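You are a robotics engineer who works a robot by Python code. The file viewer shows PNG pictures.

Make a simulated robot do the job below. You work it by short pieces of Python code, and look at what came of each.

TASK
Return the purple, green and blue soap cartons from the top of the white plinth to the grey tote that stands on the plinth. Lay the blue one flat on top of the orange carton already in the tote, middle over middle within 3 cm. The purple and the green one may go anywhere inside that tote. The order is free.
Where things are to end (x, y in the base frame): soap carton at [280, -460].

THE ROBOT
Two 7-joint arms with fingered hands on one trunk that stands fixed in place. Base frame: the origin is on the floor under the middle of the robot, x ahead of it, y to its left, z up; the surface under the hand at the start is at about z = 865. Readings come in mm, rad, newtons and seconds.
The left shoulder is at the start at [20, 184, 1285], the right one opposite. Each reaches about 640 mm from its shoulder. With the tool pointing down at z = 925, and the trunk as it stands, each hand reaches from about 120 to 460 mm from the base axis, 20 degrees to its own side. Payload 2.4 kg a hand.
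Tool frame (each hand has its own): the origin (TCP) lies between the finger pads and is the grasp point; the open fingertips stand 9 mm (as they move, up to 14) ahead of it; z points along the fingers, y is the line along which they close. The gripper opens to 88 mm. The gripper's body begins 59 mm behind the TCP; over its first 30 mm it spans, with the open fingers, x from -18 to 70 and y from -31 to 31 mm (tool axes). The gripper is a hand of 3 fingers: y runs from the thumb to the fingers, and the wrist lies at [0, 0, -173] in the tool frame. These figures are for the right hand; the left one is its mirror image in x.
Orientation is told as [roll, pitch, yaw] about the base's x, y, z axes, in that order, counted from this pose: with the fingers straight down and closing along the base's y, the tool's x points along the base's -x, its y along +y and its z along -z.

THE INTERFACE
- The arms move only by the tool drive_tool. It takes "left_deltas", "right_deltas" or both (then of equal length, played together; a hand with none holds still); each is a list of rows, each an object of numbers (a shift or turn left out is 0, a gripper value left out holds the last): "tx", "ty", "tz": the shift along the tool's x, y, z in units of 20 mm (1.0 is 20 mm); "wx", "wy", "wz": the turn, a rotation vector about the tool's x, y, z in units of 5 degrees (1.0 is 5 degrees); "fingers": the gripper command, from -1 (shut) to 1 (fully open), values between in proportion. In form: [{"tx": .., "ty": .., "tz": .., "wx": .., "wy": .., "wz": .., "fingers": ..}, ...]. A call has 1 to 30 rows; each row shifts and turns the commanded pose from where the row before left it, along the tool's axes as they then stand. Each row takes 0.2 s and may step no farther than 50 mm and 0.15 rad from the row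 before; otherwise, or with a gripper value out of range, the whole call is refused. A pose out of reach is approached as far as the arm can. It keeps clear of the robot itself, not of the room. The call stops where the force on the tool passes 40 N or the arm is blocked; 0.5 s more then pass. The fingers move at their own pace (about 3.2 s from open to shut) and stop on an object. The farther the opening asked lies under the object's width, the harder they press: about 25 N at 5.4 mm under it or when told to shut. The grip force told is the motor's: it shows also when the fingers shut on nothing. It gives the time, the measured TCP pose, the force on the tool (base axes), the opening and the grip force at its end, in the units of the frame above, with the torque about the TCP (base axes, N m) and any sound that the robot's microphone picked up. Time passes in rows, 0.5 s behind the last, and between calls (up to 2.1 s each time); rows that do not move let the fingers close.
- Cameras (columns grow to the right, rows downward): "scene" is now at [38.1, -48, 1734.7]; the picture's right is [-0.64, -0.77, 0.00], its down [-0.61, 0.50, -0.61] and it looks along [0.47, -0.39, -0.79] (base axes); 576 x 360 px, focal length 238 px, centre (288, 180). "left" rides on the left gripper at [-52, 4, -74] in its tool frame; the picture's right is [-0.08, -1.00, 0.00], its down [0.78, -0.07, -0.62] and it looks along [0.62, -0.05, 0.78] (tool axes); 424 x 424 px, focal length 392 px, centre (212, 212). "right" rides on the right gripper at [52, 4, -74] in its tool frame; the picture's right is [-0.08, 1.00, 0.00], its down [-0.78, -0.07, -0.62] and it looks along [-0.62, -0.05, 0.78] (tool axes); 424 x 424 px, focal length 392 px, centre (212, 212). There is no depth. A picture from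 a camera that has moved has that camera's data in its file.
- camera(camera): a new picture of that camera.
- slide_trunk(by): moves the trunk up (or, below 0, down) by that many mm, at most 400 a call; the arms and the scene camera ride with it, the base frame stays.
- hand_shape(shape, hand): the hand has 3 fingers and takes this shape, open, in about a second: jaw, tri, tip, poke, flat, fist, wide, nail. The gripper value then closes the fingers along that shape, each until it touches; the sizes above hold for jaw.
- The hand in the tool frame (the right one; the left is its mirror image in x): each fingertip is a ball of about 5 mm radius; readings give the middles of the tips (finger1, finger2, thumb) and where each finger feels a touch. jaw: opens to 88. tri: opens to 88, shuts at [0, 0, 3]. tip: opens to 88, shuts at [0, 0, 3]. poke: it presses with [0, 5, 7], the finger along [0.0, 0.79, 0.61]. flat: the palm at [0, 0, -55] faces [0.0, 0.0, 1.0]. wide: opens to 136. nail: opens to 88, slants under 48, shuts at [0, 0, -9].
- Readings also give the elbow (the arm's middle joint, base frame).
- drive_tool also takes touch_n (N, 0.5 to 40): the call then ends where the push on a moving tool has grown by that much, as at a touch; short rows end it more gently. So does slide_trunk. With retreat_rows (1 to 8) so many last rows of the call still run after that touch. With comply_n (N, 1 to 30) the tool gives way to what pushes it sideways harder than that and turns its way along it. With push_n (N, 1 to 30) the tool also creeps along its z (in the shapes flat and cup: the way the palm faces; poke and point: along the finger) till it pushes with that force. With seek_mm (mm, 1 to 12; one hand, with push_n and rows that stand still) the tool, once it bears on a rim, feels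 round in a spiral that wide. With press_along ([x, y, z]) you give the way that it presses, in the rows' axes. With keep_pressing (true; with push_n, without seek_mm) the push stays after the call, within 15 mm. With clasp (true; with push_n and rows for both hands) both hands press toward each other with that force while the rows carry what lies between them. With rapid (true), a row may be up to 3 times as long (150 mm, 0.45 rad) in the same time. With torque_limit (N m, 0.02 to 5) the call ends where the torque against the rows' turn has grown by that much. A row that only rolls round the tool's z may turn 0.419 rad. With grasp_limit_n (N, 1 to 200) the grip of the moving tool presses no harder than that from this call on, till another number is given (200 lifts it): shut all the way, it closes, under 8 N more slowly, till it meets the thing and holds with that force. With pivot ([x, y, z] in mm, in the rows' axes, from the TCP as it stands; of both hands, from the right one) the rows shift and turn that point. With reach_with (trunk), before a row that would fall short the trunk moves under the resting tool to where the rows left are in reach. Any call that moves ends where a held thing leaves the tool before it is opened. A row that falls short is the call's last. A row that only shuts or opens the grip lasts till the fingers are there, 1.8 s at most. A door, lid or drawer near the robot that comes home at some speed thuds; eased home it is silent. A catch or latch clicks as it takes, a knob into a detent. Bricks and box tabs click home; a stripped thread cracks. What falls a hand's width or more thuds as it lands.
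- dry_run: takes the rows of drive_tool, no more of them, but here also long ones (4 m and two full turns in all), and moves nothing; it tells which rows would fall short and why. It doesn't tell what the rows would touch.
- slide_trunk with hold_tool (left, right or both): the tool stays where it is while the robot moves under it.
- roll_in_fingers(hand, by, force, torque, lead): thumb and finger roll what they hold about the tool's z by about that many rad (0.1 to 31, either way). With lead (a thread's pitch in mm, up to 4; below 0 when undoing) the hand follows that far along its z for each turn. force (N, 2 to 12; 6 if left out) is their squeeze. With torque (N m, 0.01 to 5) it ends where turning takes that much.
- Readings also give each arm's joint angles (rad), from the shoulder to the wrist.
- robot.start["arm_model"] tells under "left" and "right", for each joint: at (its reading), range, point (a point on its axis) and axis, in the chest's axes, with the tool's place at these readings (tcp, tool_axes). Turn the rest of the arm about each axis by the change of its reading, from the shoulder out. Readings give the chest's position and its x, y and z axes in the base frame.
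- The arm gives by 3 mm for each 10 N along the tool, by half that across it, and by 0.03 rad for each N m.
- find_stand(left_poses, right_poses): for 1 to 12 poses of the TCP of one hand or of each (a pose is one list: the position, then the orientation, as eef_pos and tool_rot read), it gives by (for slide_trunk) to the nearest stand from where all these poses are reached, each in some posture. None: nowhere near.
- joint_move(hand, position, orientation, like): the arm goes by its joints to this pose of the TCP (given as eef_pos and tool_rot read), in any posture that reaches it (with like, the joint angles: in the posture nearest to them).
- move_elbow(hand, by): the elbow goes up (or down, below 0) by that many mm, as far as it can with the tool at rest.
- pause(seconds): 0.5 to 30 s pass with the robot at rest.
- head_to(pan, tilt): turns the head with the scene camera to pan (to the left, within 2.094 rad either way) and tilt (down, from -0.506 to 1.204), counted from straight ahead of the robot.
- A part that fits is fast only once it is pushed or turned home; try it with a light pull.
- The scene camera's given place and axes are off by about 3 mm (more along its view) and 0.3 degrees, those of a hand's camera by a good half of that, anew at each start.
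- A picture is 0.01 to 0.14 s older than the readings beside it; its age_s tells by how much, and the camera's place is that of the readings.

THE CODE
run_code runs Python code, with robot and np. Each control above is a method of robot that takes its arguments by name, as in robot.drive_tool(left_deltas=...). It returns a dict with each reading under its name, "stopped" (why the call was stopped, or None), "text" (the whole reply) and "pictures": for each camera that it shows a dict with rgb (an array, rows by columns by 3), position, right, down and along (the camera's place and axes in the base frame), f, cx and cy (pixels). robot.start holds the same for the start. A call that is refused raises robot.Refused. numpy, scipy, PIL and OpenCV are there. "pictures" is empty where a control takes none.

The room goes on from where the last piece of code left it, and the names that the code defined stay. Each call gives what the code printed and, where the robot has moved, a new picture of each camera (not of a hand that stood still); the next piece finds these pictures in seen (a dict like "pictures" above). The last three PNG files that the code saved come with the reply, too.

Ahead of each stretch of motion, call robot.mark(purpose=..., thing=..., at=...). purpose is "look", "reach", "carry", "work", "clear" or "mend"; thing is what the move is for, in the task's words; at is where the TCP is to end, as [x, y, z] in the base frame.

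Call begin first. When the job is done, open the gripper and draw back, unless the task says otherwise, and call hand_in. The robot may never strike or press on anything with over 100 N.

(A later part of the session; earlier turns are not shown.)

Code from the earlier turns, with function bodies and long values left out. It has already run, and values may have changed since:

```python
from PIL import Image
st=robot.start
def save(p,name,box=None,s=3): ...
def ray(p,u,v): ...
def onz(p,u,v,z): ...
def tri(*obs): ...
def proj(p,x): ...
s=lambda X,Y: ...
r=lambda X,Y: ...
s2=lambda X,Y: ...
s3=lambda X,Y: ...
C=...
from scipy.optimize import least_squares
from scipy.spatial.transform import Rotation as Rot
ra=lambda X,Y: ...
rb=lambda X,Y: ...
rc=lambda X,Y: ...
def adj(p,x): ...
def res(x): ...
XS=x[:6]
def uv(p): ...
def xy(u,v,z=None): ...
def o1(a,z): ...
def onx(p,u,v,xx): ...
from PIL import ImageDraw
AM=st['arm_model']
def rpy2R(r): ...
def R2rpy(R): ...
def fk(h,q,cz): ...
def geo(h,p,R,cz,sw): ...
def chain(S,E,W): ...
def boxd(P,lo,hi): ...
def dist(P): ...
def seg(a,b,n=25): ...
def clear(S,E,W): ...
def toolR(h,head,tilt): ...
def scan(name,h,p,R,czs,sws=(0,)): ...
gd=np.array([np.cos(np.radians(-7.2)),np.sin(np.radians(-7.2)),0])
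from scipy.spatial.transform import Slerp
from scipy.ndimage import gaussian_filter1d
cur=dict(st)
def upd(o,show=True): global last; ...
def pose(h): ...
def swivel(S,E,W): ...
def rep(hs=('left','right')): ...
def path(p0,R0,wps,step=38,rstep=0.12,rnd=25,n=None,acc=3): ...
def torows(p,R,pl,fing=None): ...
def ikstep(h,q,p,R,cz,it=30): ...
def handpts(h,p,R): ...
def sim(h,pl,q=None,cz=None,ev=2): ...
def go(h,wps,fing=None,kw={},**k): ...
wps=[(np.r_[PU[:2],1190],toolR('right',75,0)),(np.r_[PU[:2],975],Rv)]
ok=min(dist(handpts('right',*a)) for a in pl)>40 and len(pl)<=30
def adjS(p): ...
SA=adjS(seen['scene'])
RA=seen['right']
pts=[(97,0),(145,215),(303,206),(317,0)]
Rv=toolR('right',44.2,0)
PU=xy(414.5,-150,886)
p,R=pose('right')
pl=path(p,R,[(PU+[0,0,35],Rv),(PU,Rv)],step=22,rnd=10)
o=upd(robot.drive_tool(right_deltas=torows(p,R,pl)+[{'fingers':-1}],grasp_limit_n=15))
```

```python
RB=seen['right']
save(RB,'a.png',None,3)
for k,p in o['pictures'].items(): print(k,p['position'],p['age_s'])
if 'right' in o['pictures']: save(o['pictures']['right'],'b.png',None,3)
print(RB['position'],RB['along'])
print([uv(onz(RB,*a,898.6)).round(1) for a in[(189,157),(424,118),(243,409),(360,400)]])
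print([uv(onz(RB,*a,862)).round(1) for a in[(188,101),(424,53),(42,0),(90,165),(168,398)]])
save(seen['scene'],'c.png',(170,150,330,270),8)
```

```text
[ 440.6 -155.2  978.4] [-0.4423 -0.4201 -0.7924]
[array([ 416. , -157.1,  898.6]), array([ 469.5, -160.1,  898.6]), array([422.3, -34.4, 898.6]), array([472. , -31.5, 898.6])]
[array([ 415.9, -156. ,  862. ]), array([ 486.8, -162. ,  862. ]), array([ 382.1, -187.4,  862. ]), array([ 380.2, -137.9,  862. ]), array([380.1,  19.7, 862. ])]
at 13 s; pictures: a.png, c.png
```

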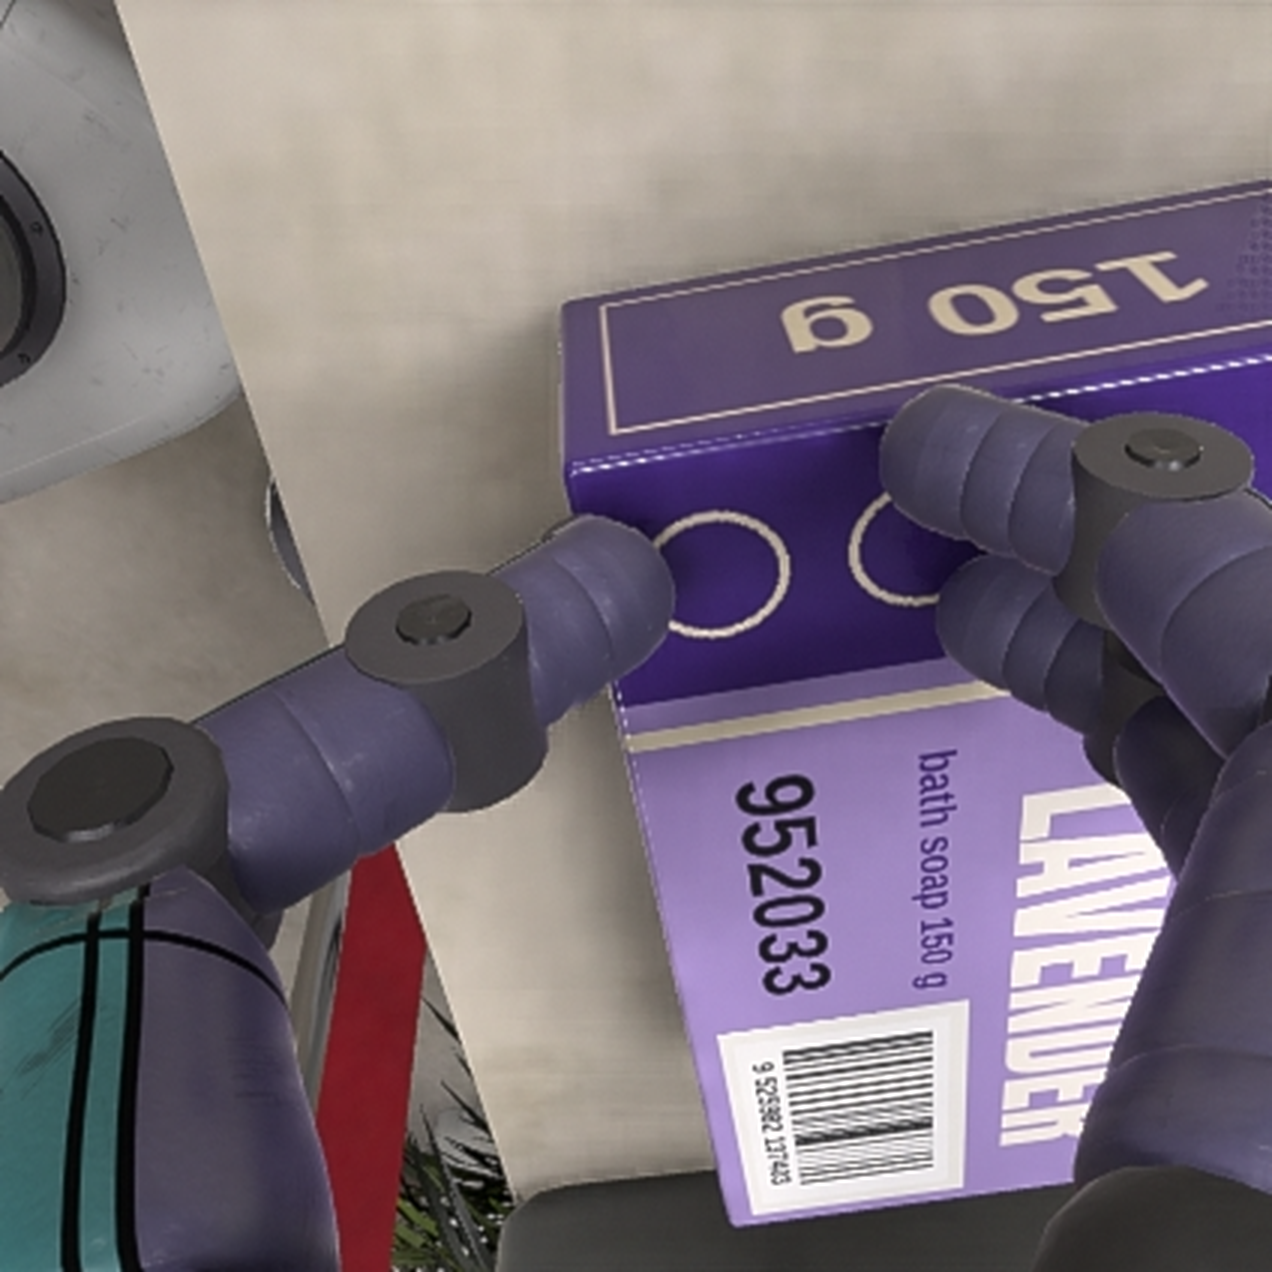

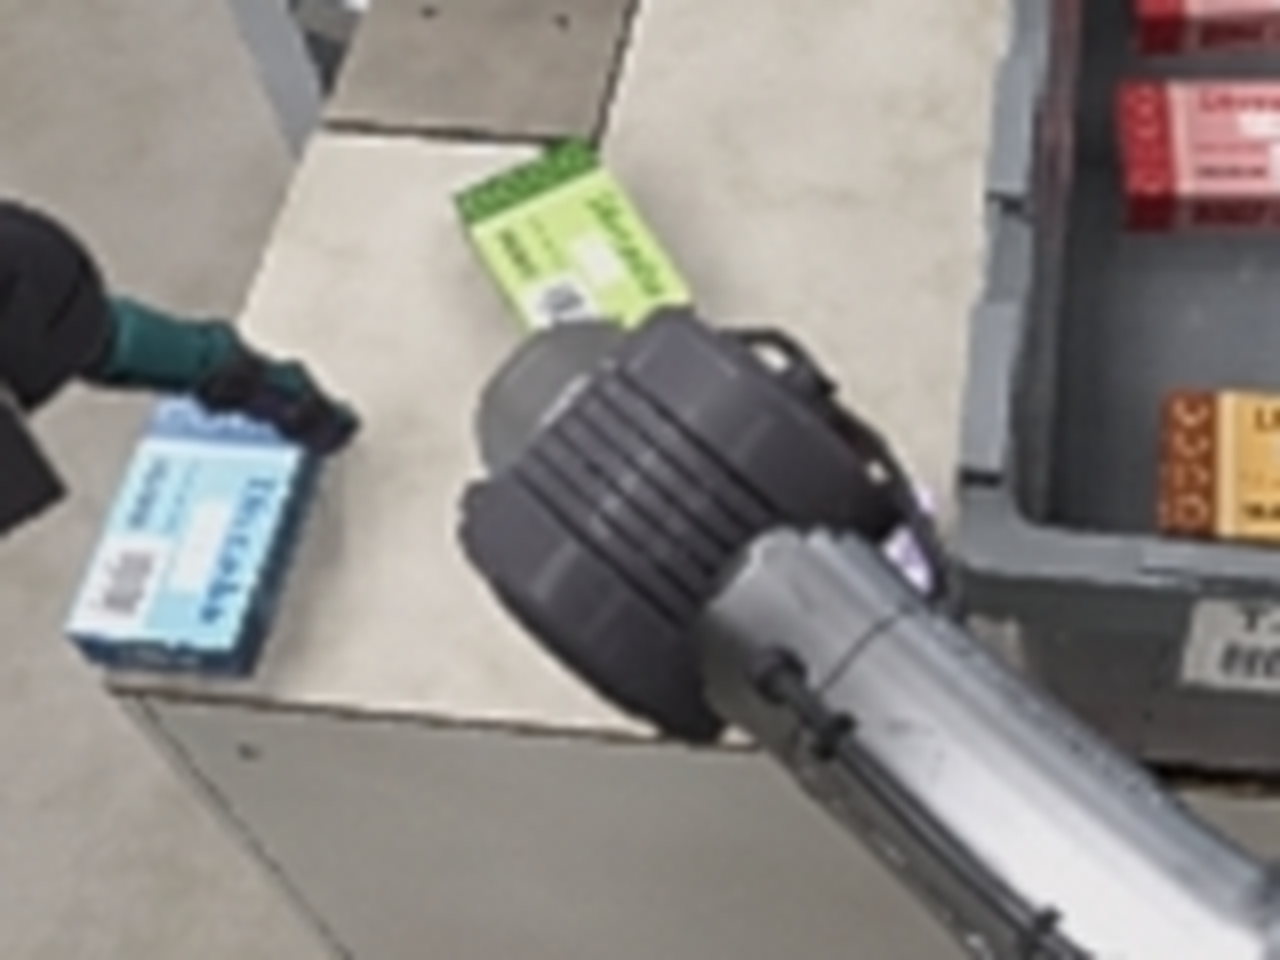

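```python
print([uv(a[0]).round(1).tolist() for a in pl])
Rv2=toolR('right',47.9,0);PU2=xy(455.8,-114,886)
scan('purple','right',PU2,Rv2,(1215,),(0,15,30,45))
robot.mark(purpose='mend',thing='purple soap carton',at=(PU2+[0,0,50]).tolist())
pl=path(PU,Rv,[(PU+[0,0,45],Rv),(PU2+[0,0,50],Rv2)],step=14,rnd=8,acc=2)
o=upd(robot.drive_tool(right_deltas=torows(PU,Rv,pl,{3:1})+[{'fingers':1}]))
```

```text
[[414.2, -143.9, 964.6], [414.3, -145.9, 950.4], [414.4, -148.7, 929.0], [414.5, -149.9, 907.5], [414.5, -150.0, 893.2], [414.5, -150.0, 886.0]]
purple wrist [ 456. -114. 1059.]
   1215 416 [13, 19, 24, 27]
t 16.1 stopped None chest [-0.3, -0.4, 1214.1]
left [273.2, -32.3, 1335.2] uv [ 216.  -170.3] [-0.002, 0.001, 0.001] F [0.1, 0.2, 0.0] open 87.6 0.1 q [2.47, -0.126, 1.475, 0.803, 2.402, 2.009, -0.49] sw 54 clr [397. 410. 392. 391.]
right [403.7, -242.2, 938.6] uv [ 456.7 -114.2] [0.005, 0.003, -2.308] F [0.6, -0.7, 0.0] open 87.6 0.0 q [1.902, -0.026, -0.293, 1.29, 0.468, -0.677, 0.288] sw 17 clr [ 95. 106.  44.  44.]
   right joints allow a turn about the tool's z of [2.967, -4.189]
at 16 s; pictures: scene, right
```

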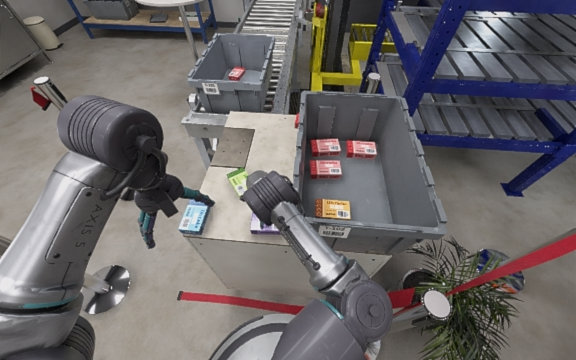

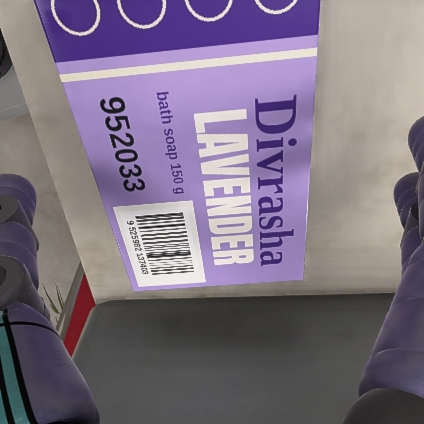

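```python
RC=seen['right']
pts=[(45,0),(134,291),(304,279),(320,0)]
for z in(897,899):
    q=np.array([uv(onz(RC,*a,z)) for a in pts]);print(z,q[:,:2].round(1).tolist())
print(tri((RB,243,409),(RC,134,291)))
save(RC,'a.png',None,3)
```

```text
897 [[413.9, -146.3], [419.0, -30.5], [493.8, -35.5], [486.3, -143.6]]
899 [[414.7, -146.6], [419.7, -32.8], [493.2, -37.7], [485.8, -144.0]]
(array([ 322.80183837, -273.00513727,  899.93538384]), [1.3309226213473169, 1.3309226213472356])
at 16 s; pictures: a.png
```

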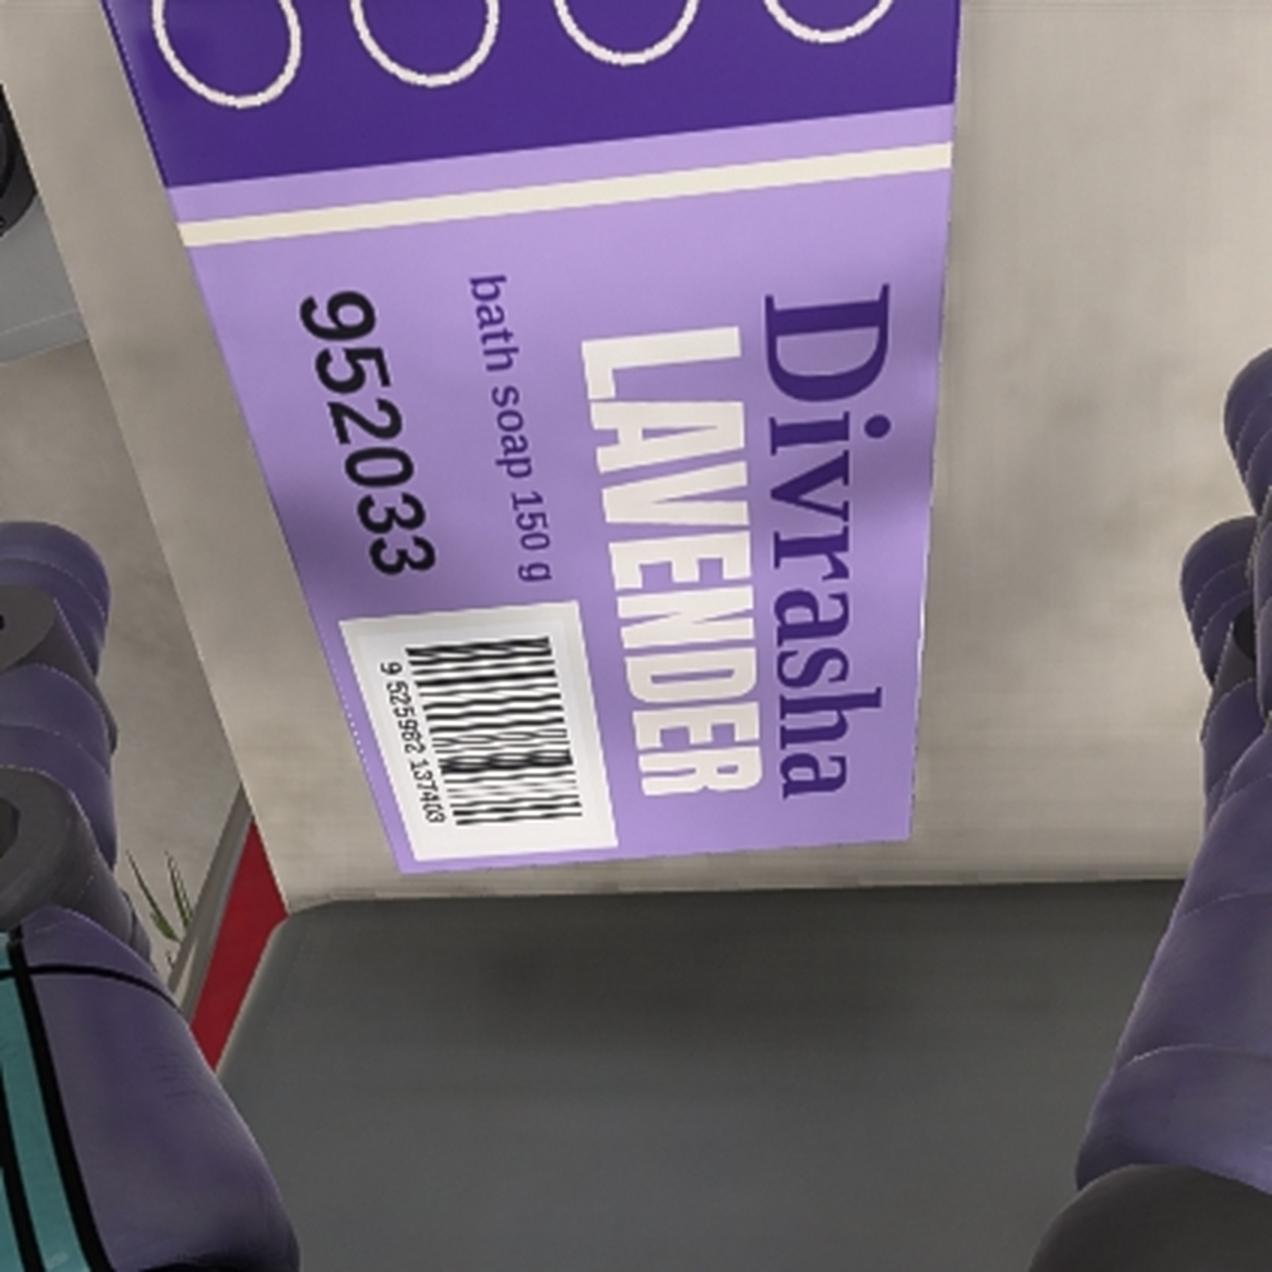

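```python
Rv2=toolR('right',48.2,0);PU2=xy(452.2,-116,886)
robot.mark(purpose='reach',thing='purple soap carton',at=PU2.tolist())
o=go('right',[(PU2+[0,0,32],Rv2),(PU2,Rv2)],step=5,rnd=5,acc=1,kw=dict(touch_n=6))
```

```text
t 18.8 stopped None chest [-0.4, -0.2, 1214.1]
left [273.1, -32.2, 1335.1] uv [ 215.9 -170.3] [-0.002, 0.001, 0.001] F [-0.6, -0.5, -0.1] open 87.6 0.1 q [2.47, -0.126, 1.475, 0.805, 2.402, 2.009, -0.49] sw 54 clr [397. 410. 392. 391.]
right [401.4, -238.2, 886.7] uv [ 452.3 -115.4] [0.004, 0.003, -2.299] F [-0.5, -0.3, -0.3] open 87.7 0.1 q [1.721, -0.014, -0.269, 1.159, 0.476, -0.618, 0.304] sw 17 clr [66. 64. 23. 47.]
   right_touch [None, None, [0.1, -38.8, -13.1]]
   right joints allow a turn about the tool's z of [2.967, -4.189]
at 19 s; pictures: scene, right
```

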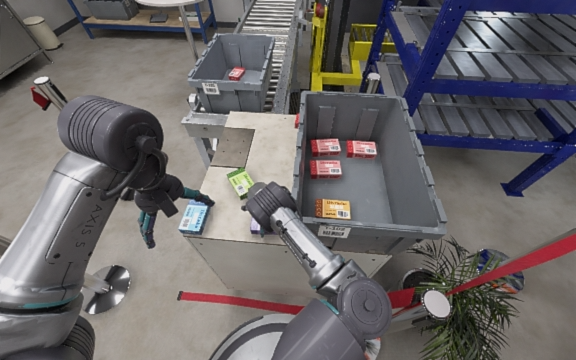

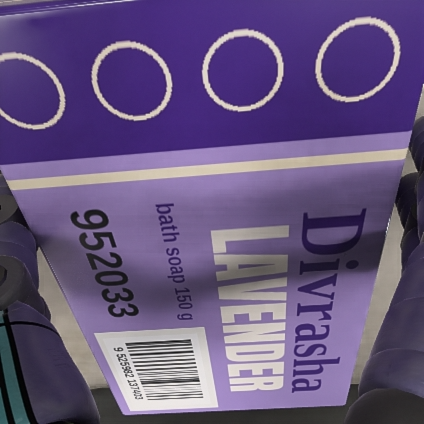

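```python
o=upd(robot.drive_tool(right_deltas=[{'fingers':-1}],grasp_limit_n=15))
print(o['right_fingertips'],o['right_moment'])
```

```text
t 20.7 stopped None chest [-0.3, -0.4, 1214.1]
left [273.2, -32.3, 1335.1] uv [ 216.  -170.3] [-0.002, 0.001, 0.001] F [0.9, 0.0, -0.1] open 87.6 0.1 q [2.47, -0.126, 1.475, 0.805, 2.402, 2.009, -0.49] sw 54 clr [397. 410. 392. 391.]
right [401.6, -238.0, 887.2] uv [ 452.3 -115.7] [-0.002, 0.003, -2.299] F [-0.2, -0.1, 1.3] open 70.6 14.9 q [1.719, -0.01, -0.271, 1.148, 0.475, -0.632, 0.305] sw 17 clr [65. 63. 23. 47.]
   left_mean force [0.04, 0.13, 0.02]
   right_mean force [-0.31, 0.16, 0.39]
   right_touch [[7.8, 36.2, 3.3], [-8.4, 36.0, 4.0], [0.3, -37.3, -12.7]]
   right joints allow a turn about the tool's z of [2.967, -4.189]
[[8.1, 38.0, 2.6], [-8.6, 37.8, 4.1], [-0.4, -42.9, 3.5]] [-0.06, -0.07, -0.04]
at 21 s; pictures: scene, right
```

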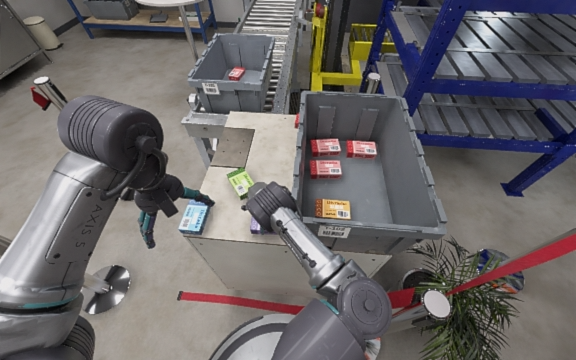

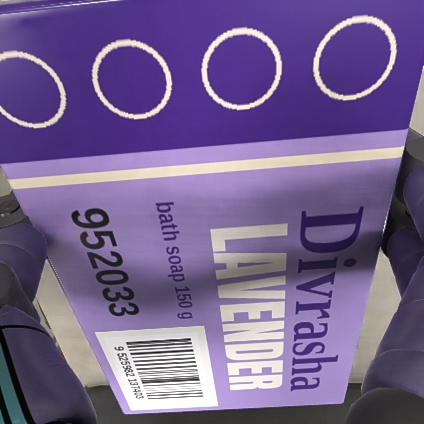

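```python
sa=lambda X,Y:(SA,200+X/5,80+Y/5)
for n,a,z in [('floor right',sa(965,712),866),('floor right2',sa(905,420),866),('orange',sa(749,603),903),('orange',sa(757,696),903),('orange',sa(578,594),903),('rim in',sa(1190,728),1110),('rim in',sa(850,710),1110),('rim in',sa(490,680),1110),('rim right',sa(1120,520),1110)]:
    print(n,uv(onz(*a,z)).round())
for u_ in(490,505,520):
    scan('pl','right',xy(u_,250,890),toolR('right',45,0),(1214,),(-30,-15,0,15,30))
robot.mark(purpose='carry',thing='purple soap carton',at=xy(505,250,890).tolist())
o=go('right',[(PU2+[0,0,30],Rv2),(xy(452,-135,985),Rv2)],step=22,rnd=10)
print(o['right_fingertips'],o['right_moment'])
```

```text
floor right [505. 356. 866.]
floor right2 [793. 352. 866.]
orange [562. 193. 903.]
orange [483. 194. 903.]
orange [558.  65. 903.]
rim in [ 371.  362. 1110.]
rim in [ 365.  190. 1110.]
rim in [ 365.    4. 1110.]
rim right [ 504.  359. 1110.]
pl wrist [ 490.  250. 1063.]
   1214 399 [9, 17, 22, 24, 23]
pl wrist [ 505.  250. 1063.]
   1214 412 [12, 19, 24, 25, 24]
pl wrist [ 520.  250. 1063.]
   1214 425 [11, 18, 22, 23, 21]
t 22.6 stopped None chest [-0.2, -0.4, 1214.3]
left [273.3, -32.3, 1335.1] uv [ 216.1 -170.4] [-0.002, 0.001, 0.001] F [0.0, 0.7, -0.6] open 87.6 0.1 q [2.47, -0.126, 1.475, 0.806, 2.402, 2.007, -0.49] sw 54 clr [397. 410. 392. 391.]
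right [414.7, -224.8, 984.0] uv [ 452.2 -134.3] [-0.006, -0.004, -2.298] F [0.4, 0.0, -2.0] open 70.0 15.0 q [2.002, -0.105, -0.33, 1.274, 0.478, -0.819, 0.337] sw 20 clr [117. 134.  82.  74.]
   right_touch [[7.6, 34.8, 2.9], [-8.8, 36.5, 4.2], [0.1, -38.3, -12.9]]
   right joints allow a turn about the tool's z of [2.967, -4.189]
[[8.1, 38.0, 2.6], [-8.6, 37.8, 4.1], [-0.4, -42.9, 3.5]] [0.0, -0.01, -0.02]
at 23 s; pictures: scene, right
```

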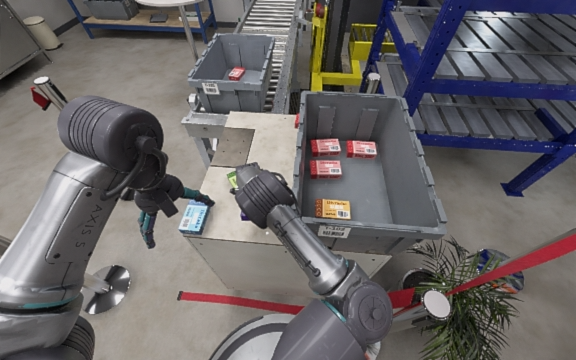

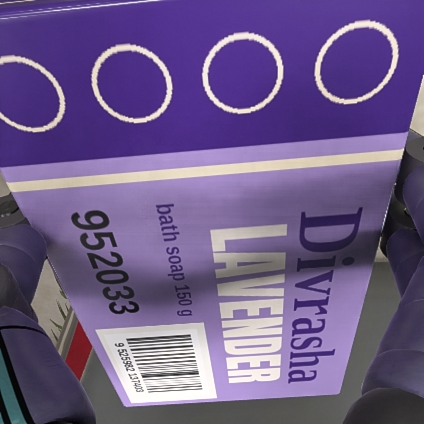

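```python
Rv=toolR('right',45,0)
wps=[(xy(455,-140,1185),Rv2),(xy(505,252,1185),Rv),(xy(507,255,945),Rv)]
p,R=pose('right');pl=path(p,R,wps,rnd=30,step=36);print(len(pl));q=sim('right',pl)
def boxpts(p,R,lo,hi):
    g=np.array([(x,y,z) for x in np.linspace(lo[0],hi[0],9) for y in(lo[1],hi[1]) for z in(lo[2],hi[2])]);return p+g@R.T
cl=min(dist(boxpts(*a,(-83,-38,-14),(44,38,30))) for a in pl);print(cl)
if cl>12:
    o=go('right',wps,rnd=30,step=36)
```

```text
25
0 [ 452. -135.  996.] [ 2.03 -0.11 -0.34  1.28  0.47 -0.84  0.34] e 0.0 sw 20 arm 79 hand 71
2 [ 453. -136. 1053.] [ 2.18 -0.13 -0.36  1.29  0.45 -0.98  0.35] e 0.0 sw 21 arm 113 hand 77
4 [ 454. -138. 1123.] [ 2.3  -0.14 -0.4   1.21  0.41 -1.19  0.39] e 0.0 sw 22 arm 164 hand 102
6 [ 458. -113. 1181.] [ 2.43 -0.1  -0.44  1.17  0.36 -1.35  0.36] e 0.0 sw 22 arm 172 hand 98
8 [ 467.  -45. 1185.] [ 2.56 -0.01 -0.52  1.39  0.3  -1.26  0.21] e 0.0 sw 18 arm 176 hand 64
10 [ 476.   24. 1185.] [ 2.66  0.09 -0.63  1.5   0.22 -1.2   0.07] e 0.0 sw 13 arm 176 hand 63
12 [ 485.   93. 1185.] [ 2.74  0.22 -0.75  1.52  0.13 -1.18 -0.06] e 0.0 sw 8 arm 176 hand 87
14 [ 494.  162. 1185.] [ 2.8   0.36 -0.89  1.45  0.05 -1.2  -0.18] e 0.0 sw 3 arm 174 hand 94
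16 [ 502.  230. 1180.] [ 2.85  0.53 -1.    1.29 -0.01 -1.25 -0.3 ] e 0.0 sw -1 arm 168 hand 97
18 [ 506.  253. 1119.] [ 2.81  0.67 -1.02  1.34 -0.03 -1.07 -0.34] e 0.0 sw -2 arm 158 hand 76
20 [ 506.  254. 1049.] [ 2.7   0.8  -0.95  1.39 -0.04 -0.86 -0.34] e 0.0 sw -2 arm 105 hand 65
22 [507. 255. 980.] [ 2.52  0.96 -0.8   1.35 -0.06 -0.71 -0.33] e 0.0 sw -2 arm 67 hand 50
24 [507. 255. 945.] [ 2.37  1.04 -0.67  1.29 -0.08 -0.66 -0.31] e 0.0 sw -3 arm 57 hand 50
11.999999999999886
at 23 s; pictures: none, as the robot has not moved
```

```python
o=go('right',wps,rnd=30,step=36)
```

```text
t 28.2 stopped None chest [-0.4, -0.5, 1213.9]
left [273.1, -32.5, 1335.1] uv [ 216.1 -170.1] [-0.002, 0.001, 0.001] F [0.3, -0.4, -0.3] open 87.6 0.1 q [2.47, -0.126, 1.475, 0.803, 2.402, 2.009, -0.49] sw 54 clr [397. 410. 392. 391.]
right [177.4, -537.1, 943.5] uv [505.2 254.3] [0.005, -0.001, -2.359] F [0.0, -0.2, -2.1] open 70.0 14.9 q [2.267, 0.969, -0.716, 1.302, 0.178, -0.646, -0.482] sw 6 clr [ 89. 110.  58.  56.]
   right_touch [[8.5, 34.8, 4.9], [-8.1, 35.2, 4.3], [-0.2, -38.8, -13.9]]
   right joints allow a turn about the tool's z of [4.014, -3.142]
at 28 s; pictures: scene, right
```

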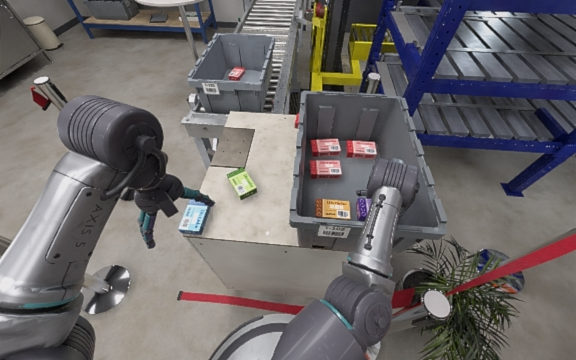

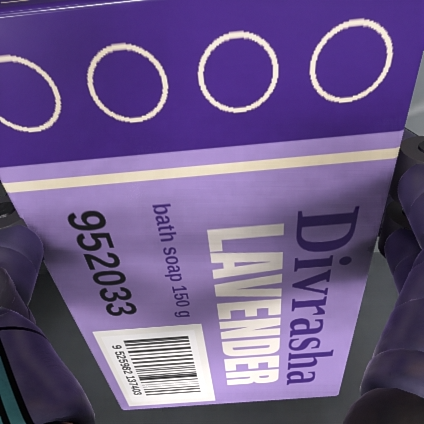

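```python
p,R=pose('right')
o=go('right',[(np.r_[p[:2],880],R)],step=4.5,acc=1,kw=dict(touch_n=4))
print(o['right_moment'])
```

```text
t 31.5 stopped stopped in row 14 (right hand): the force on the tool changed by as much as was asked; the commanded pose now lies on the row's line, as far along as the tool got chest [-0.6, -0.3, 1213.9]
left [273.0, -32.2, 1335.1] uv [ 215.8 -170.3] [-0.002, 0.001, 0.001] F [-0.6, -0.3, 0.0] open 87.6 0.0 q [2.47, -0.126, 1.475, 0.803, 2.402, 2.009, -0.49] sw 54 clr [397. 410. 392. 391.]
right [178.4, -537.5, 893.6] uv [506.2 253.9] [0.006, 0.0, -2.358] F [0.0, -0.7, -0.2] open 69.5 15.4 q [1.962, 1.07, -0.436, 1.157, 0.161, -0.597, -0.464] sw 5 clr [56. 65. 26. 46.]
   right_touch [[8.0, 35.3, 4.3], [-7.9, 35.7, 3.3], [0.0, -39.2, -14.3]]
   right joints allow a turn about the tool's z of [4.014, -3.142]
   stopped in row 14 (right hand) the force on the tool changed by as much as was asked; the commanded pose now lies on the row's line, as far along as the tool got
[-0.03, -0.02, 0.01]
at 32 s; pictures: scene, right
```

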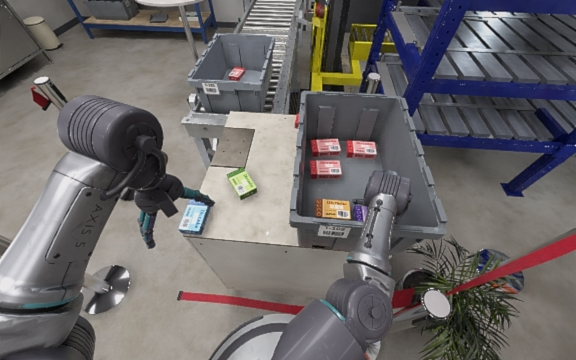

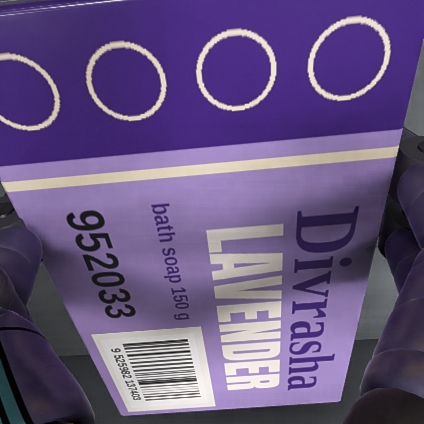

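```python
p,R=pose('right')
tgt=xy(495,200,1170)
robot.mark(purpose='clear',thing='purple soap carton',at=tgt.tolist())
pl=path(p,R,[(p+[0,0,90],R),(tgt,toolR('right',30,0))],rnd=20,acc=4)
o=upd(robot.drive_tool(right_deltas=[{'fingers':1}]+torows(p,R,pl)))
```

```text
t 35.1 stopped None chest [-0.4, -0.3, 1213.9]
left [273.1, -32.2, 1335.1] uv [ 215.9 -170.3] [-0.002, 0.001, 0.001] F [-0.6, -0.4, 0.3] open 87.6 0.1 q [2.47, -0.126, 1.475, 0.803, 2.402, 2.009, -0.49] sw 54 clr [397. 410. 392. 391.]
right [207.7, -492.9, 1169.7] uv [495.4 201.7] [-0.001, -0.004, -2.614] F [-0.4, 0.4, 0.6] open 88.2 0.0 q [2.688, 0.38, -1.084, 1.422, 0.25, -1.189, -0.159] sw 14 clr [169. 238. 212. 213.]
   right joints allow a turn about the tool's z of [3.665, -3.142]
at 35 s; pictures: scene, right
```

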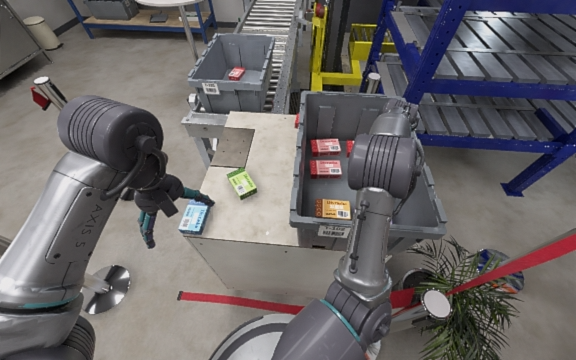

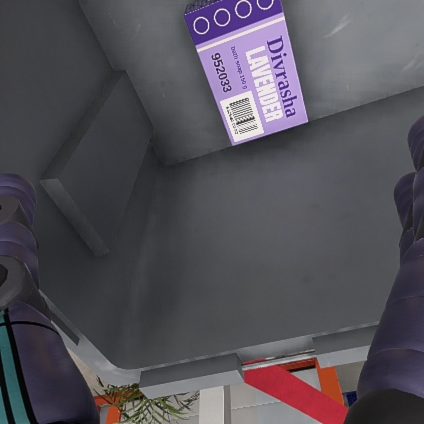

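```python
RD=seen['right'];SD=adjS(seen['scene'])
print([uv(onz(RD,*a,905)).round(1).tolist() for a in[(184,14),(233,146),(309,122),(279,-5)]])
def iksw(h,p,R,cz,sw,q0):
    lo,hi=np.array(AM[h]['range']).T
    E=geo(h,p,R,cz,np.radians(sw))[1]
    def f(q):
        a,A,pts,_=fk(h,q,cz)
        return np.r_[a-p,Rot.from_matrix(R@A.T).as_rotvec()*300,(pts[3]-E)*0.3]
    s_=least_squares(f,np.clip(q0,lo+1e-3,hi-1e-3),bounds=(lo,hi));return s_.x,np.linalg.norm(s_.fun)
Rg=toolR('right',-7.2,48);GG=np.array([603.1,-271,888])-gd*33
for cz in(1000,1020,1040):
  for sw in(70,90,105,120):
    for q0 in([1.5,-.2,-1.5,.6,1.5,-.8,1.5],[1.5,-.2,1.5,.6,-1.5,-.8,1.5]):
        q,e=iksw('right',GG,Rg,cz,sw,q0)
        if e<3:
            g=geo('right',GG,Rg,cz,np.radians(sw))
            print(cz,sw,q.round(2),round(e,1),[int(clear(*[a+[0,0,dz] for a in g]).min()) for dz in(0,30,60,90,120,150,190)])
Rb=toolR('left',-44,60);BB=xy(451.3-33,-373,888)
for sw in(-30,0,30,60,90,120):
    for q0 in([1.5,-.2,1.5,.6,2.4,1,-.5],[1.5,-.2,0,.6,0,-.8,1.5],[1.5,-.2,0,.6,0,-.8,-1.5]):
        q,e=iksw('left',BB,Rb,1020,sw,q0)
        if e<3:print('L',sw,q.round(2))
p,R=pose('left');pl=path(p,R,[(BB+[0,0,240],Rb)]);sim('left',pl)
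print(robot.dry_run(left_deltas=torows(p,R,pl))['text'])
for k in('green','blue'):
    im=None
save(SD,'a.png',(170,160,280,250),12)
im=Image.open('a.png');dr=ImageDraw.Draw(im)
for k in('green','blue'):
    dr.polygon([tuple((proj(SD,o1(a,897.4))-[170,160])*12) for a in C[k]],outline='red')
im.save('a.png')
```

```text
[[468.4, 210.5, 905.0], [468.9, 335.1, 905.0], [543.4, 335.0, 905.0], [541.9, 222.8, 905.0]]
1000 70 [ 1.75 -0.3  -1.21  1.02  1.86 -0.74  0.72] 0.1 [42, 29, 26, 26, 30, 46, 76]
1000 70 [ 1.75 -0.3  -1.21  1.02  1.86 -0.74  0.72] 0.1 [42, 29, 26, 26, 30, 46, 76]
1000 90 [ 1.58 -0.33 -1.57  1.02  2.1  -0.9   0.82] 0.1 [45, 38, 29, 28, 29, 39, 65]
1000 105 [ 1.45 -0.32 -1.85  1.02  2.27 -1.01  0.91] 0.1 [43, 43, 30, 27, 27, 32, 55]
1000 120 [ 1.33 -0.27 -2.11  1.02  2.44 -1.1   1.02] 0.1 [39, 39, 31, 23, 23, 25, 38]
1020 70 [ 1.7  -0.3  -1.2   1.02  1.91 -0.7   0.69] 0.1 [40, 28, 26, 26, 33, 51, 83]
1020 70 [ 1.7  -0.3  -1.2   1.02  1.91 -0.7   0.69] 0.1 [40, 28, 26, 26, 33, 51, 83]
1020 90 [ 1.53 -0.33 -1.57  1.02  2.14 -0.86  0.8 ] 0.1 [44, 35, 28, 28, 30, 42, 71]
1020 105 [ 1.41 -0.32 -1.84  1.02  2.3  -0.97  0.9 ] 0.1 [43, 39, 28, 26, 26, 35, 60]
1020 120 [ 1.29 -0.27 -2.1   1.02  2.47 -1.06  1.01] 0.1 [38, 38, 27, 22, 22, 26, 42]
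1040 70 [ 1.66 -0.29 -1.2   1.    1.96 -0.67  0.65] 0.1 [36, 26, 25, 26, 36, 56, 88]
1040 70 [ 1.66 -0.29 -1.2   1.    1.96 -0.67  0.65] 0.1 [36, 26, 25, 26, 36, 56, 88]
1040 90 [ 1.49 -0.33 -1.56  1.    2.18 -0.82  0.77] 0.1 [43, 31, 27, 27, 31, 46, 76]
1040 105 [ 1.36 -0.31 -1.83  1.    2.34 -0.93  0.88] 0.1 [42, 34, 25, 25, 26, 38, 65]
1040 120 [ 1.25 -0.26 -2.1   1.    2.5  -1.01  1.  ] 0.1 [37, 37, 23, 21, 21, 28, 47]
L -30 [ 1.81 -0.4  -0.37  0.74  1.79 -0.62 -0.05]
L -30 [ 1.81 -0.4  -0.37  0.74  1.79 -0.62 -0.05]
L 0 [ 1.83 -0.25  0.07  0.74  1.37 -0.45 -0.05]
L 0 [ 1.83 -0.25  0.07  0.74  1.37 -0.45 -0.05]
L 30 [ 1.78 -0.07  0.55  0.74  0.6  -0.28  0.25]
L 30 [ 1.78 -0.07  0.55  0.74  0.6  -0.28  0.25]
L 60 [ 1.65  0.05  1.04  0.74  2.56  0.28 -2.17]
L 60 [ 1.65  0.05  1.04  0.75 -0.58 -0.28  0.97]
L 60 [ 1.65  0.05  1.04  0.75 -0.58 -0.28  0.97]
L 90 [ 1.47  0.1   1.55  0.74  1.78  0.45 -1.86]
L 90 [ 1.47  0.1   1.55  0.75 -1.36 -0.45  1.28]
L 90 [ 1.47  0.1   1.55  0.75 -1.36 -0.45  1.28]
L 120 [ 1.3   0.06  2.05  0.74  1.3   0.64 -1.87]
L 120 [ 1.3   0.06  2.05  0.75 -1.84 -0.64  1.27]
L 120 [ 1.3   0.06  2.05  0.75 -1.84 -0.64  1.27]
0 [ 222. -176. 1329.] [ 2.46 -0.1   1.47  0.85  2.38  1.96 -0.51] e 0.0 sw 55 arm 387 hand 252
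2 [ 253. -207. 1297.] [ 2.39  0.    1.44  1.05  2.24  1.7  -0.61] e 0.0 sw 58 arm 364 hand 233
4 [ 289. -244. 1260.] [ 2.28  0.1   1.39  1.22  2.05  1.41 -0.72] e 0.0 sw 61 arm 338 hand 223
6 [ 326. -281. 1222.] [ 2.16  0.18  1.33  1.3   1.87  1.11 -0.83] e 0.0 sw 64 arm 318 hand 229
8 [ 363. -318. 1184.] [ 1.99  0.22  1.3   1.26  1.7   0.82 -1.  ] e 0.0 sw 68 arm 308 hand 249
10 [ 400. -355. 1147.] [ 1.76  0.19  1.35  1.03  1.69  0.56 -1.37] e 0.0 sw 76 arm 314 hand 266
12 [ 418. -373. 1128.] [ 1.6   0.12  1.51  0.78  1.82  0.51 -1.79] e 0.0 sw 86 arm 319 hand 249
every row is in reach
left fingertips at the last pose, as now bent (base frame): [[599.0, -1.0, 1134.0], [594.0, 4.0, 1120.0], [528.0, -70.0, 1127.0]]
at 35 s; pictures: scene, a.png
```

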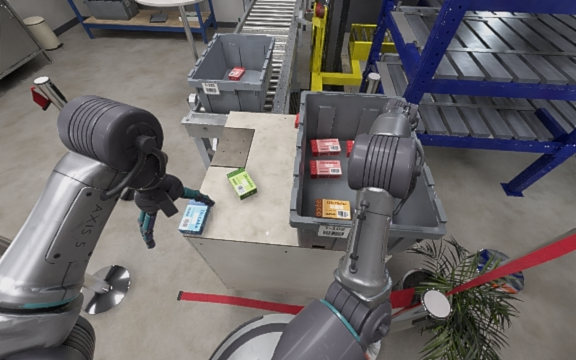

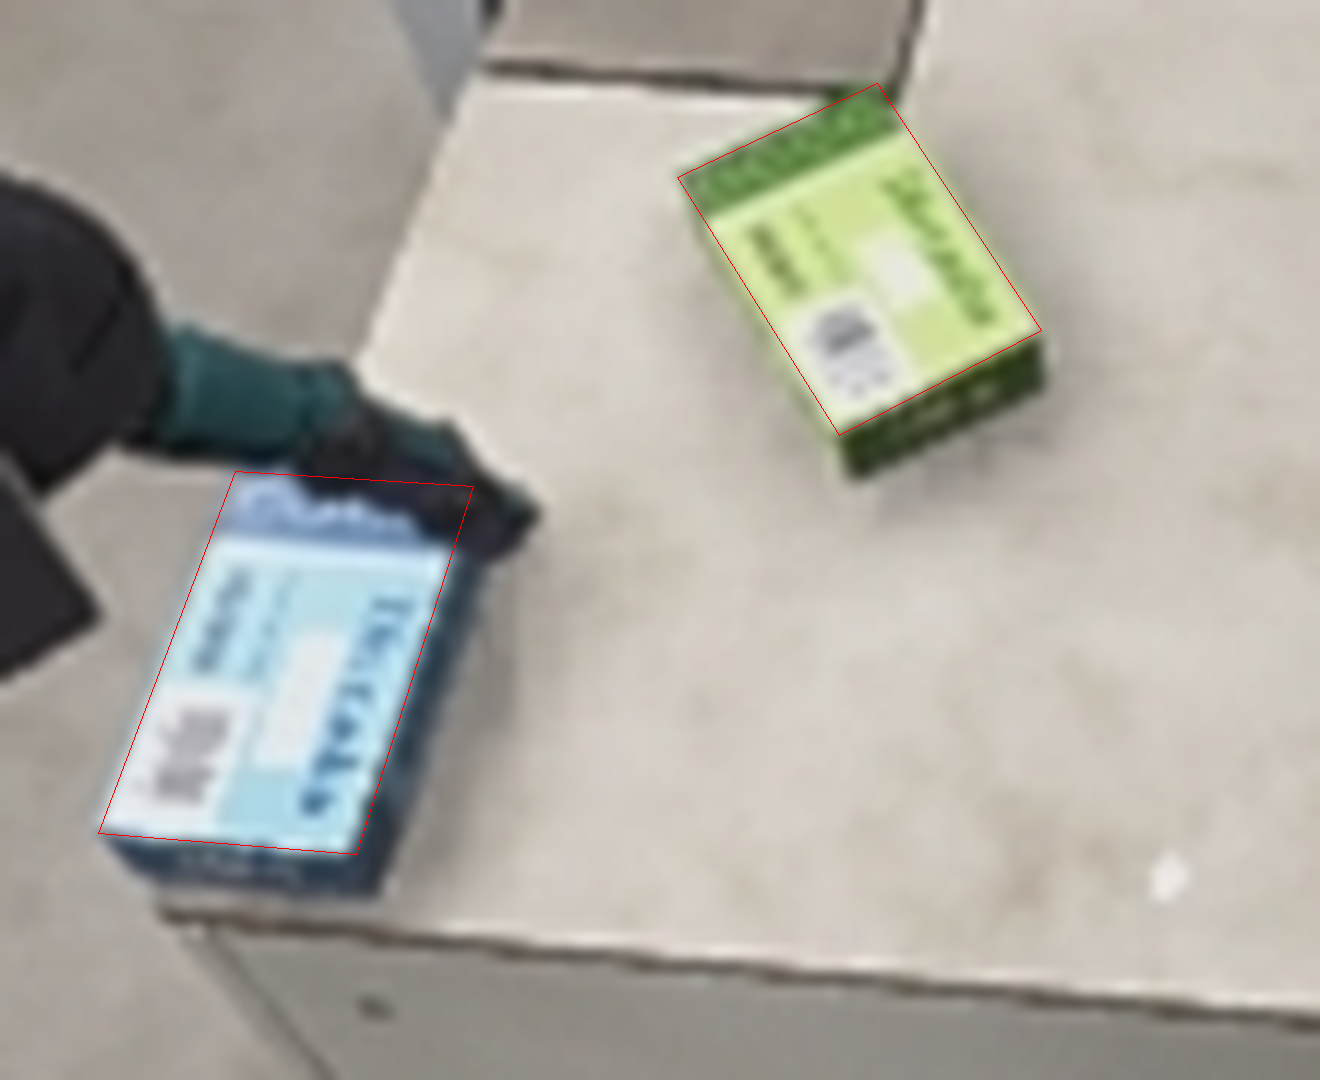

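```python
pr,Rr=pose('right');plf,Rl=pose('left')
wr=[(xy(560,-110,1185),toolR('right',2,36)),(GG+[0,0,244],Rg)];wl=[(BB+[0,0,244],Rb)]
plr=path(pr,Rr,wr);pll=path(plf,Rl,wl,n=len(plr))
sim('right',plr)
for sw in(30,40,50,60,70):
    g=geo('right',GG+[0,0,50],Rg,1020,np.radians(sw))
    print(sw,g[1].round(),[int(clear(*[a+[0,0,dz] for a in g]).min()) for dz in(0,30,60,90,120,150,190)])
print(robot.dry_run(left_deltas=torows(plf,Rl,pll),right_deltas=torows(pr,Rr,plr))['text'])
q,_=iksw('right',GG,Rg,1020,70,[1.5,-.2,-1.5,.6,1.5,-.8,1.5])
Rp=toolR('right',-135,48);GP=xy(506,272.5-33,929)
pl=path(GG+[0,0,194],Rg,[(xy(570,-170,1190),toolR('right',-15,48)),(GP+[0,0,261],Rp),(GP,Rp)])
sim('right',pl,q=q,cz=1214)
scan('gp','right',GP,Rp,(1250,1214,1180),(-45,-30,-15,0,15,30,45))
```

```text
0 [ 498.  190. 1170.] [ 2.68  0.36 -1.07  1.43  0.27 -1.19 -0.13] e 0.0 sw 14 arm 169 hand 86
2 [ 510.  130. 1173.] [ 2.66  0.29 -0.97  1.47  0.41 -1.15  0.02] e 0.0 sw 15 arm 171 hand 97
4 [ 525.   59. 1177.] [ 2.62  0.21 -0.84  1.48  0.57 -1.06  0.19] e 0.0 sw 16 arm 172 hand 59
6 [ 540.  -13. 1180.] [ 2.56  0.13 -0.72  1.46  0.74 -0.95  0.35] e 0.0 sw 17 arm 171 hand 54
8 [ 555.  -84. 1183.] [ 2.47  0.05 -0.62  1.39  0.89 -0.81  0.52] e 0.0 sw 20 arm 164 hand 60
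10 [ 573. -152. 1164.] [ 2.32 -0.02 -0.53  1.27  1.03 -0.61  0.65] e 0.0 sw 23 arm 139 hand 95
12 [ 589. -204. 1137.] [ 2.12 -0.08 -0.52  1.07  1.1  -0.46  0.81] e 0.0 sw 28 arm 127 hand 128
13 [ 592. -215. 1132.] [ 2.06 -0.09 -0.54  1.01  1.1  -0.44  0.87] e 0.0 sw 30 arm 127 hand 136
30 [ 242. -175. 1113.] [2, 4, 14, 35, 61, 88, 123]
40 [ 245. -163. 1105.] [11, 11, 17, 35, 59, 86, 121]
50 [ 247. -152. 1094.] [17, 17, 20, 35, 57, 83, 117]
60 [ 250. -144. 1081.] [21, 21, 22, 34, 54, 79, 113]
70 [ 252. -137. 1068.] [26, 24, 24, 33, 51, 75, 107]
every row is in reach
left fingertips at the last pose, as now bent (base frame): [[599.0, -2.0, 1138.0], [593.0, 4.0, 1124.0], [528.0, -70.0, 1131.0]]
right fingertips at the last pose, as now bent (base frame): [[573.0, -317.0, 1137.0], [563.0, -316.0, 1125.0], [580.0, -218.0, 1132.0]]
0 [ 590. -210. 1093.] [ 1.74 -0.33 -1.21  1.07  1.91 -0.73  0.69] e 0.0 sw 70 arm 95 hand 120
2 [ 578. -186. 1150.] [ 1.89 -0.4  -1.23  1.26  1.81 -0.81  0.74] e 4.5 sw 71 arm 129 hand 113
4 [ 566. -143. 1190.] [ 2.18 -0.4  -0.99  1.46  1.49 -0.65  0.87] e 13.7 sw 56 arm 152 hand 93
6 [ 559.  -97. 1190.] [ 2.33 -0.4  -0.84  1.61  1.18 -0.45  1.16] e 5.1 sw 48 arm 149 hand 64
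8 [ 551.  -50. 1190.] [ 2.37 -0.4  -0.83  1.71  0.86 -0.39  1.56] e 8.9 sw 47 arm 145 hand 60
10 [ 544.   -4. 1190.] [ 2.37 -0.4  -0.88  1.76  0.59 -0.41  1.95] e 10.6 sw 48 arm 141 hand 72
12 [ 537.   42. 1190.] [ 2.33 -0.4  -0.97  1.79  0.44 -0.48  2.21] e 5.2 sw 51 arm 141 hand 60
14 [ 530.   88. 1190.] [ 2.24 -0.38 -1.11  1.78  0.42 -0.59  2.34] e 0.0 sw 57 arm 142 hand 75
16 [ 522.  135. 1190.] [ 2.16 -0.3  -1.23  1.74  0.4  -0.7   2.46] e 0.0 sw 61 arm 143 hand 112
18 [ 515.  181. 1190.] [ 2.09 -0.18 -1.33  1.66  0.38 -0.83  2.57] e 0.0 sw 63 arm 150 hand 110
20 [ 508.  227. 1186.] [ 2.03 -0.02 -1.41  1.55  0.37 -0.95  2.68] e 0.0 sw 66 arm 139 hand 101
22 [ 506.  239. 1116.] [ 1.88  0.05 -1.32  1.58  0.45 -0.84  2.79] e 0.0 sw 67 arm 109 hand 72
24 [ 506.  240. 1041.] [ 1.71  0.09 -1.19  1.55  0.53 -0.73  2.89] e 0.0 sw 68 arm 58 hand 65
26 [506. 240. 966.] [ 1.48  0.13 -1.1   1.41  0.62 -0.69  3.  ] e 0.1 sw 72 arm 5 hand 65
28 [506. 240. 929.] [ 1.3   0.13 -1.15  1.29  0.79 -0.75  3.  ] e 0.1 sw 81 arm -27 hand 50
gp wrist [ 506.  111. 1045.]
   1250 415 [11, 19, 24, 25, 23, 19, 11]
   1214 398 [9, 18, 24, 25, 23, 18, 8]
   1180 385 [4, 14, 20, 22, 20, 13, 3]
at 35 s; pictures: scene
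```

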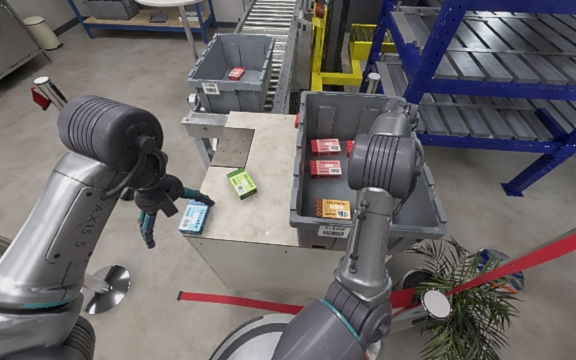

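```python
for dz in(271,150,0):
  for q0 in([2.3,.3,-.8,1.5,-1,-.9,2.9],[2.3,.3,-.8,1.5,1.9,.9,1.2]):
    q,e=iksw('right',GP+[0,0,dz],Rp,1214,0,q0);print(dz,q.round(2),round(e,1))
qa,e=iksw('right',xy(585,-200,1170),Rg,1214,55,[1.5,-.2,-1.5,.6,1.5,-.8,1.5]);print(qa.round(2),e)
qb,e=iksw('right',GP+[0,0,251],Rp,1214,0,[2.3,.3,-.8,1.5,1.9,.9,1.2])
for t in np.linspace(0,1,11):
    p,R,pts,_=fk('right',qa+(qb-qa)*t,1214)
    up=R@Rg.T@[0,0,1]
    print(round(t,1),uv(p).round(),'tilt',round(np.degrees(np.arccos(min(1,up[2])))),round(dist(handpts('right',p,R))))
sim('right',path(GP+[0,0,251],Rp,[(GP,Rp)]),q=qb,cz=1214)
```

```text
271 [ 2.33  0.13 -1.16  1.45 -0.14 -1.01  3.  ] 29.0
271 [ 2.7   0.4  -0.68  1.48  2.24  1.25  0.39] 0.1
150 [ 1.97  0.16 -1.12  1.57  0.18 -0.73  3.  ] 38.9
150 [ 2.44  0.56 -0.56  1.58  2.1   1.04  0.74] 0.1
0 [ 1.41  0.21 -1.04  1.31  0.65 -0.67  3.  ] 41.8
0 [ 1.82  0.76 -0.17  1.3   1.96  0.93  0.99] 0.1
[ 2.04 -0.27 -0.98  1.11  1.55 -0.73  0.74] 0.10514317299115802
0.0 [ 585. -200. 1170.] tilt 0 135
0.1 [ 624. -160. 1206.] tilt 10 118
0.2 [ 655. -110. 1236.] tilt 19 109
0.3 [ 673.  -51. 1259.] tilt 25 121
0.4 [ 680.   12. 1271.] tilt 29 137
0.5 [ 673.   74. 1272.] tilt 31 142
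0.6 [ 656.  130. 1263.] tilt 29 150
0.7 [ 628.  176. 1246.] tilt 25 158
0.8 [ 592.  211. 1223.] tilt 19 157
0.9 [ 550.  232. 1200.] tilt 10 137
1.0 [ 506.  240. 1180.] tilt 0 96
0 [ 506.  240. 1168.] [ 2.64  0.43 -0.66  1.54  2.22  1.18  0.48] e 0.0 sw 0 arm 152 hand 90
2 [ 506.  240. 1108.] [ 2.49  0.49 -0.63  1.58  2.19  1.05  0.63] e 0.0 sw 3 arm 105 hand 69
4 [ 506.  240. 1037.] [ 2.25  0.56 -0.54  1.55  2.16  0.92  0.78] e 0.0 sw 7 arm 66 hand 65
6 [506. 240. 965.] [ 1.95  0.62 -0.41  1.41  2.16  0.84  0.89] e 0.0 sw 10 arm 45 hand 65
8 [506. 240. 929.] [ 1.78  0.64 -0.32  1.3   2.17  0.82  0.91] e 0.0 sw 12 arm 25 hand 50
at 35 s; pictures: none, as the robot has not moved
```

```python
robot.mark(purpose='reach',thing='green soap carton (right hand) and blue soap carton (left hand)',at=GG.tolist())
upd(robot.hand_shape(shape='wide',hand='right'),False)
upd(robot.hand_shape(shape='wide',hand='left'),False)
pr,Rr=pose('right');plf,Rl=pose('left')
plr=path(pr,Rr,wr);pll=path(plf,Rl,wl,n=len(plr))
o=upd(robot.drive_tool(left_deltas=torows(plf,Rl,pll,{0:0.55}),right_deltas=torows(pr,Rr,plr,{0:0.55})))
print(o['left_fingertips'],o['right_fingertips'],o['right_elbow'],o['left_elbow'])
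```

```text
t 40.3 stopped None chest [-0.4, -0.2, 1214.1]
left [560.5, -31.5, 1130.7] uv [ 418.6 -374.1] [-0.005, -1.044, -0.768] F [0.7, -0.8, -1.0] open 106.1 0.0 q [1.593, 0.115, 1.525, 0.768, 1.82, 0.525, -1.805] sw 87 clr [369. 374. 335. 321.]
right [573.0, -266.1, 1133.7] uv [ 593.3 -217. ] [-0.004, 0.844, 3.01] F [0.7, -0.2, 0.8] open 104.4 0.2 q [2.053, -0.089, -0.546, 0.977, 1.082, -0.442, 0.897] sw 30 clr [125. 144. 129. 129.]
   left joints allow a turn about the tool's z of [1.222, -5.236]
   right joints allow a turn about the tool's z of [2.094, -5.061]
[[-8.5, 57.2, -2.8], [7.4, 58.4, -2.7], [1.4, -57.8, -2.7]] [[7.7, 58.4, -2.3], [-8.2, 57.8, -2.3], [-0.3, -58.3, -2.2]] [241.8, -176.9, 1304.4] [262.5, 185.5, 1219.6]
at 40 s; pictures: scene, right, left
```

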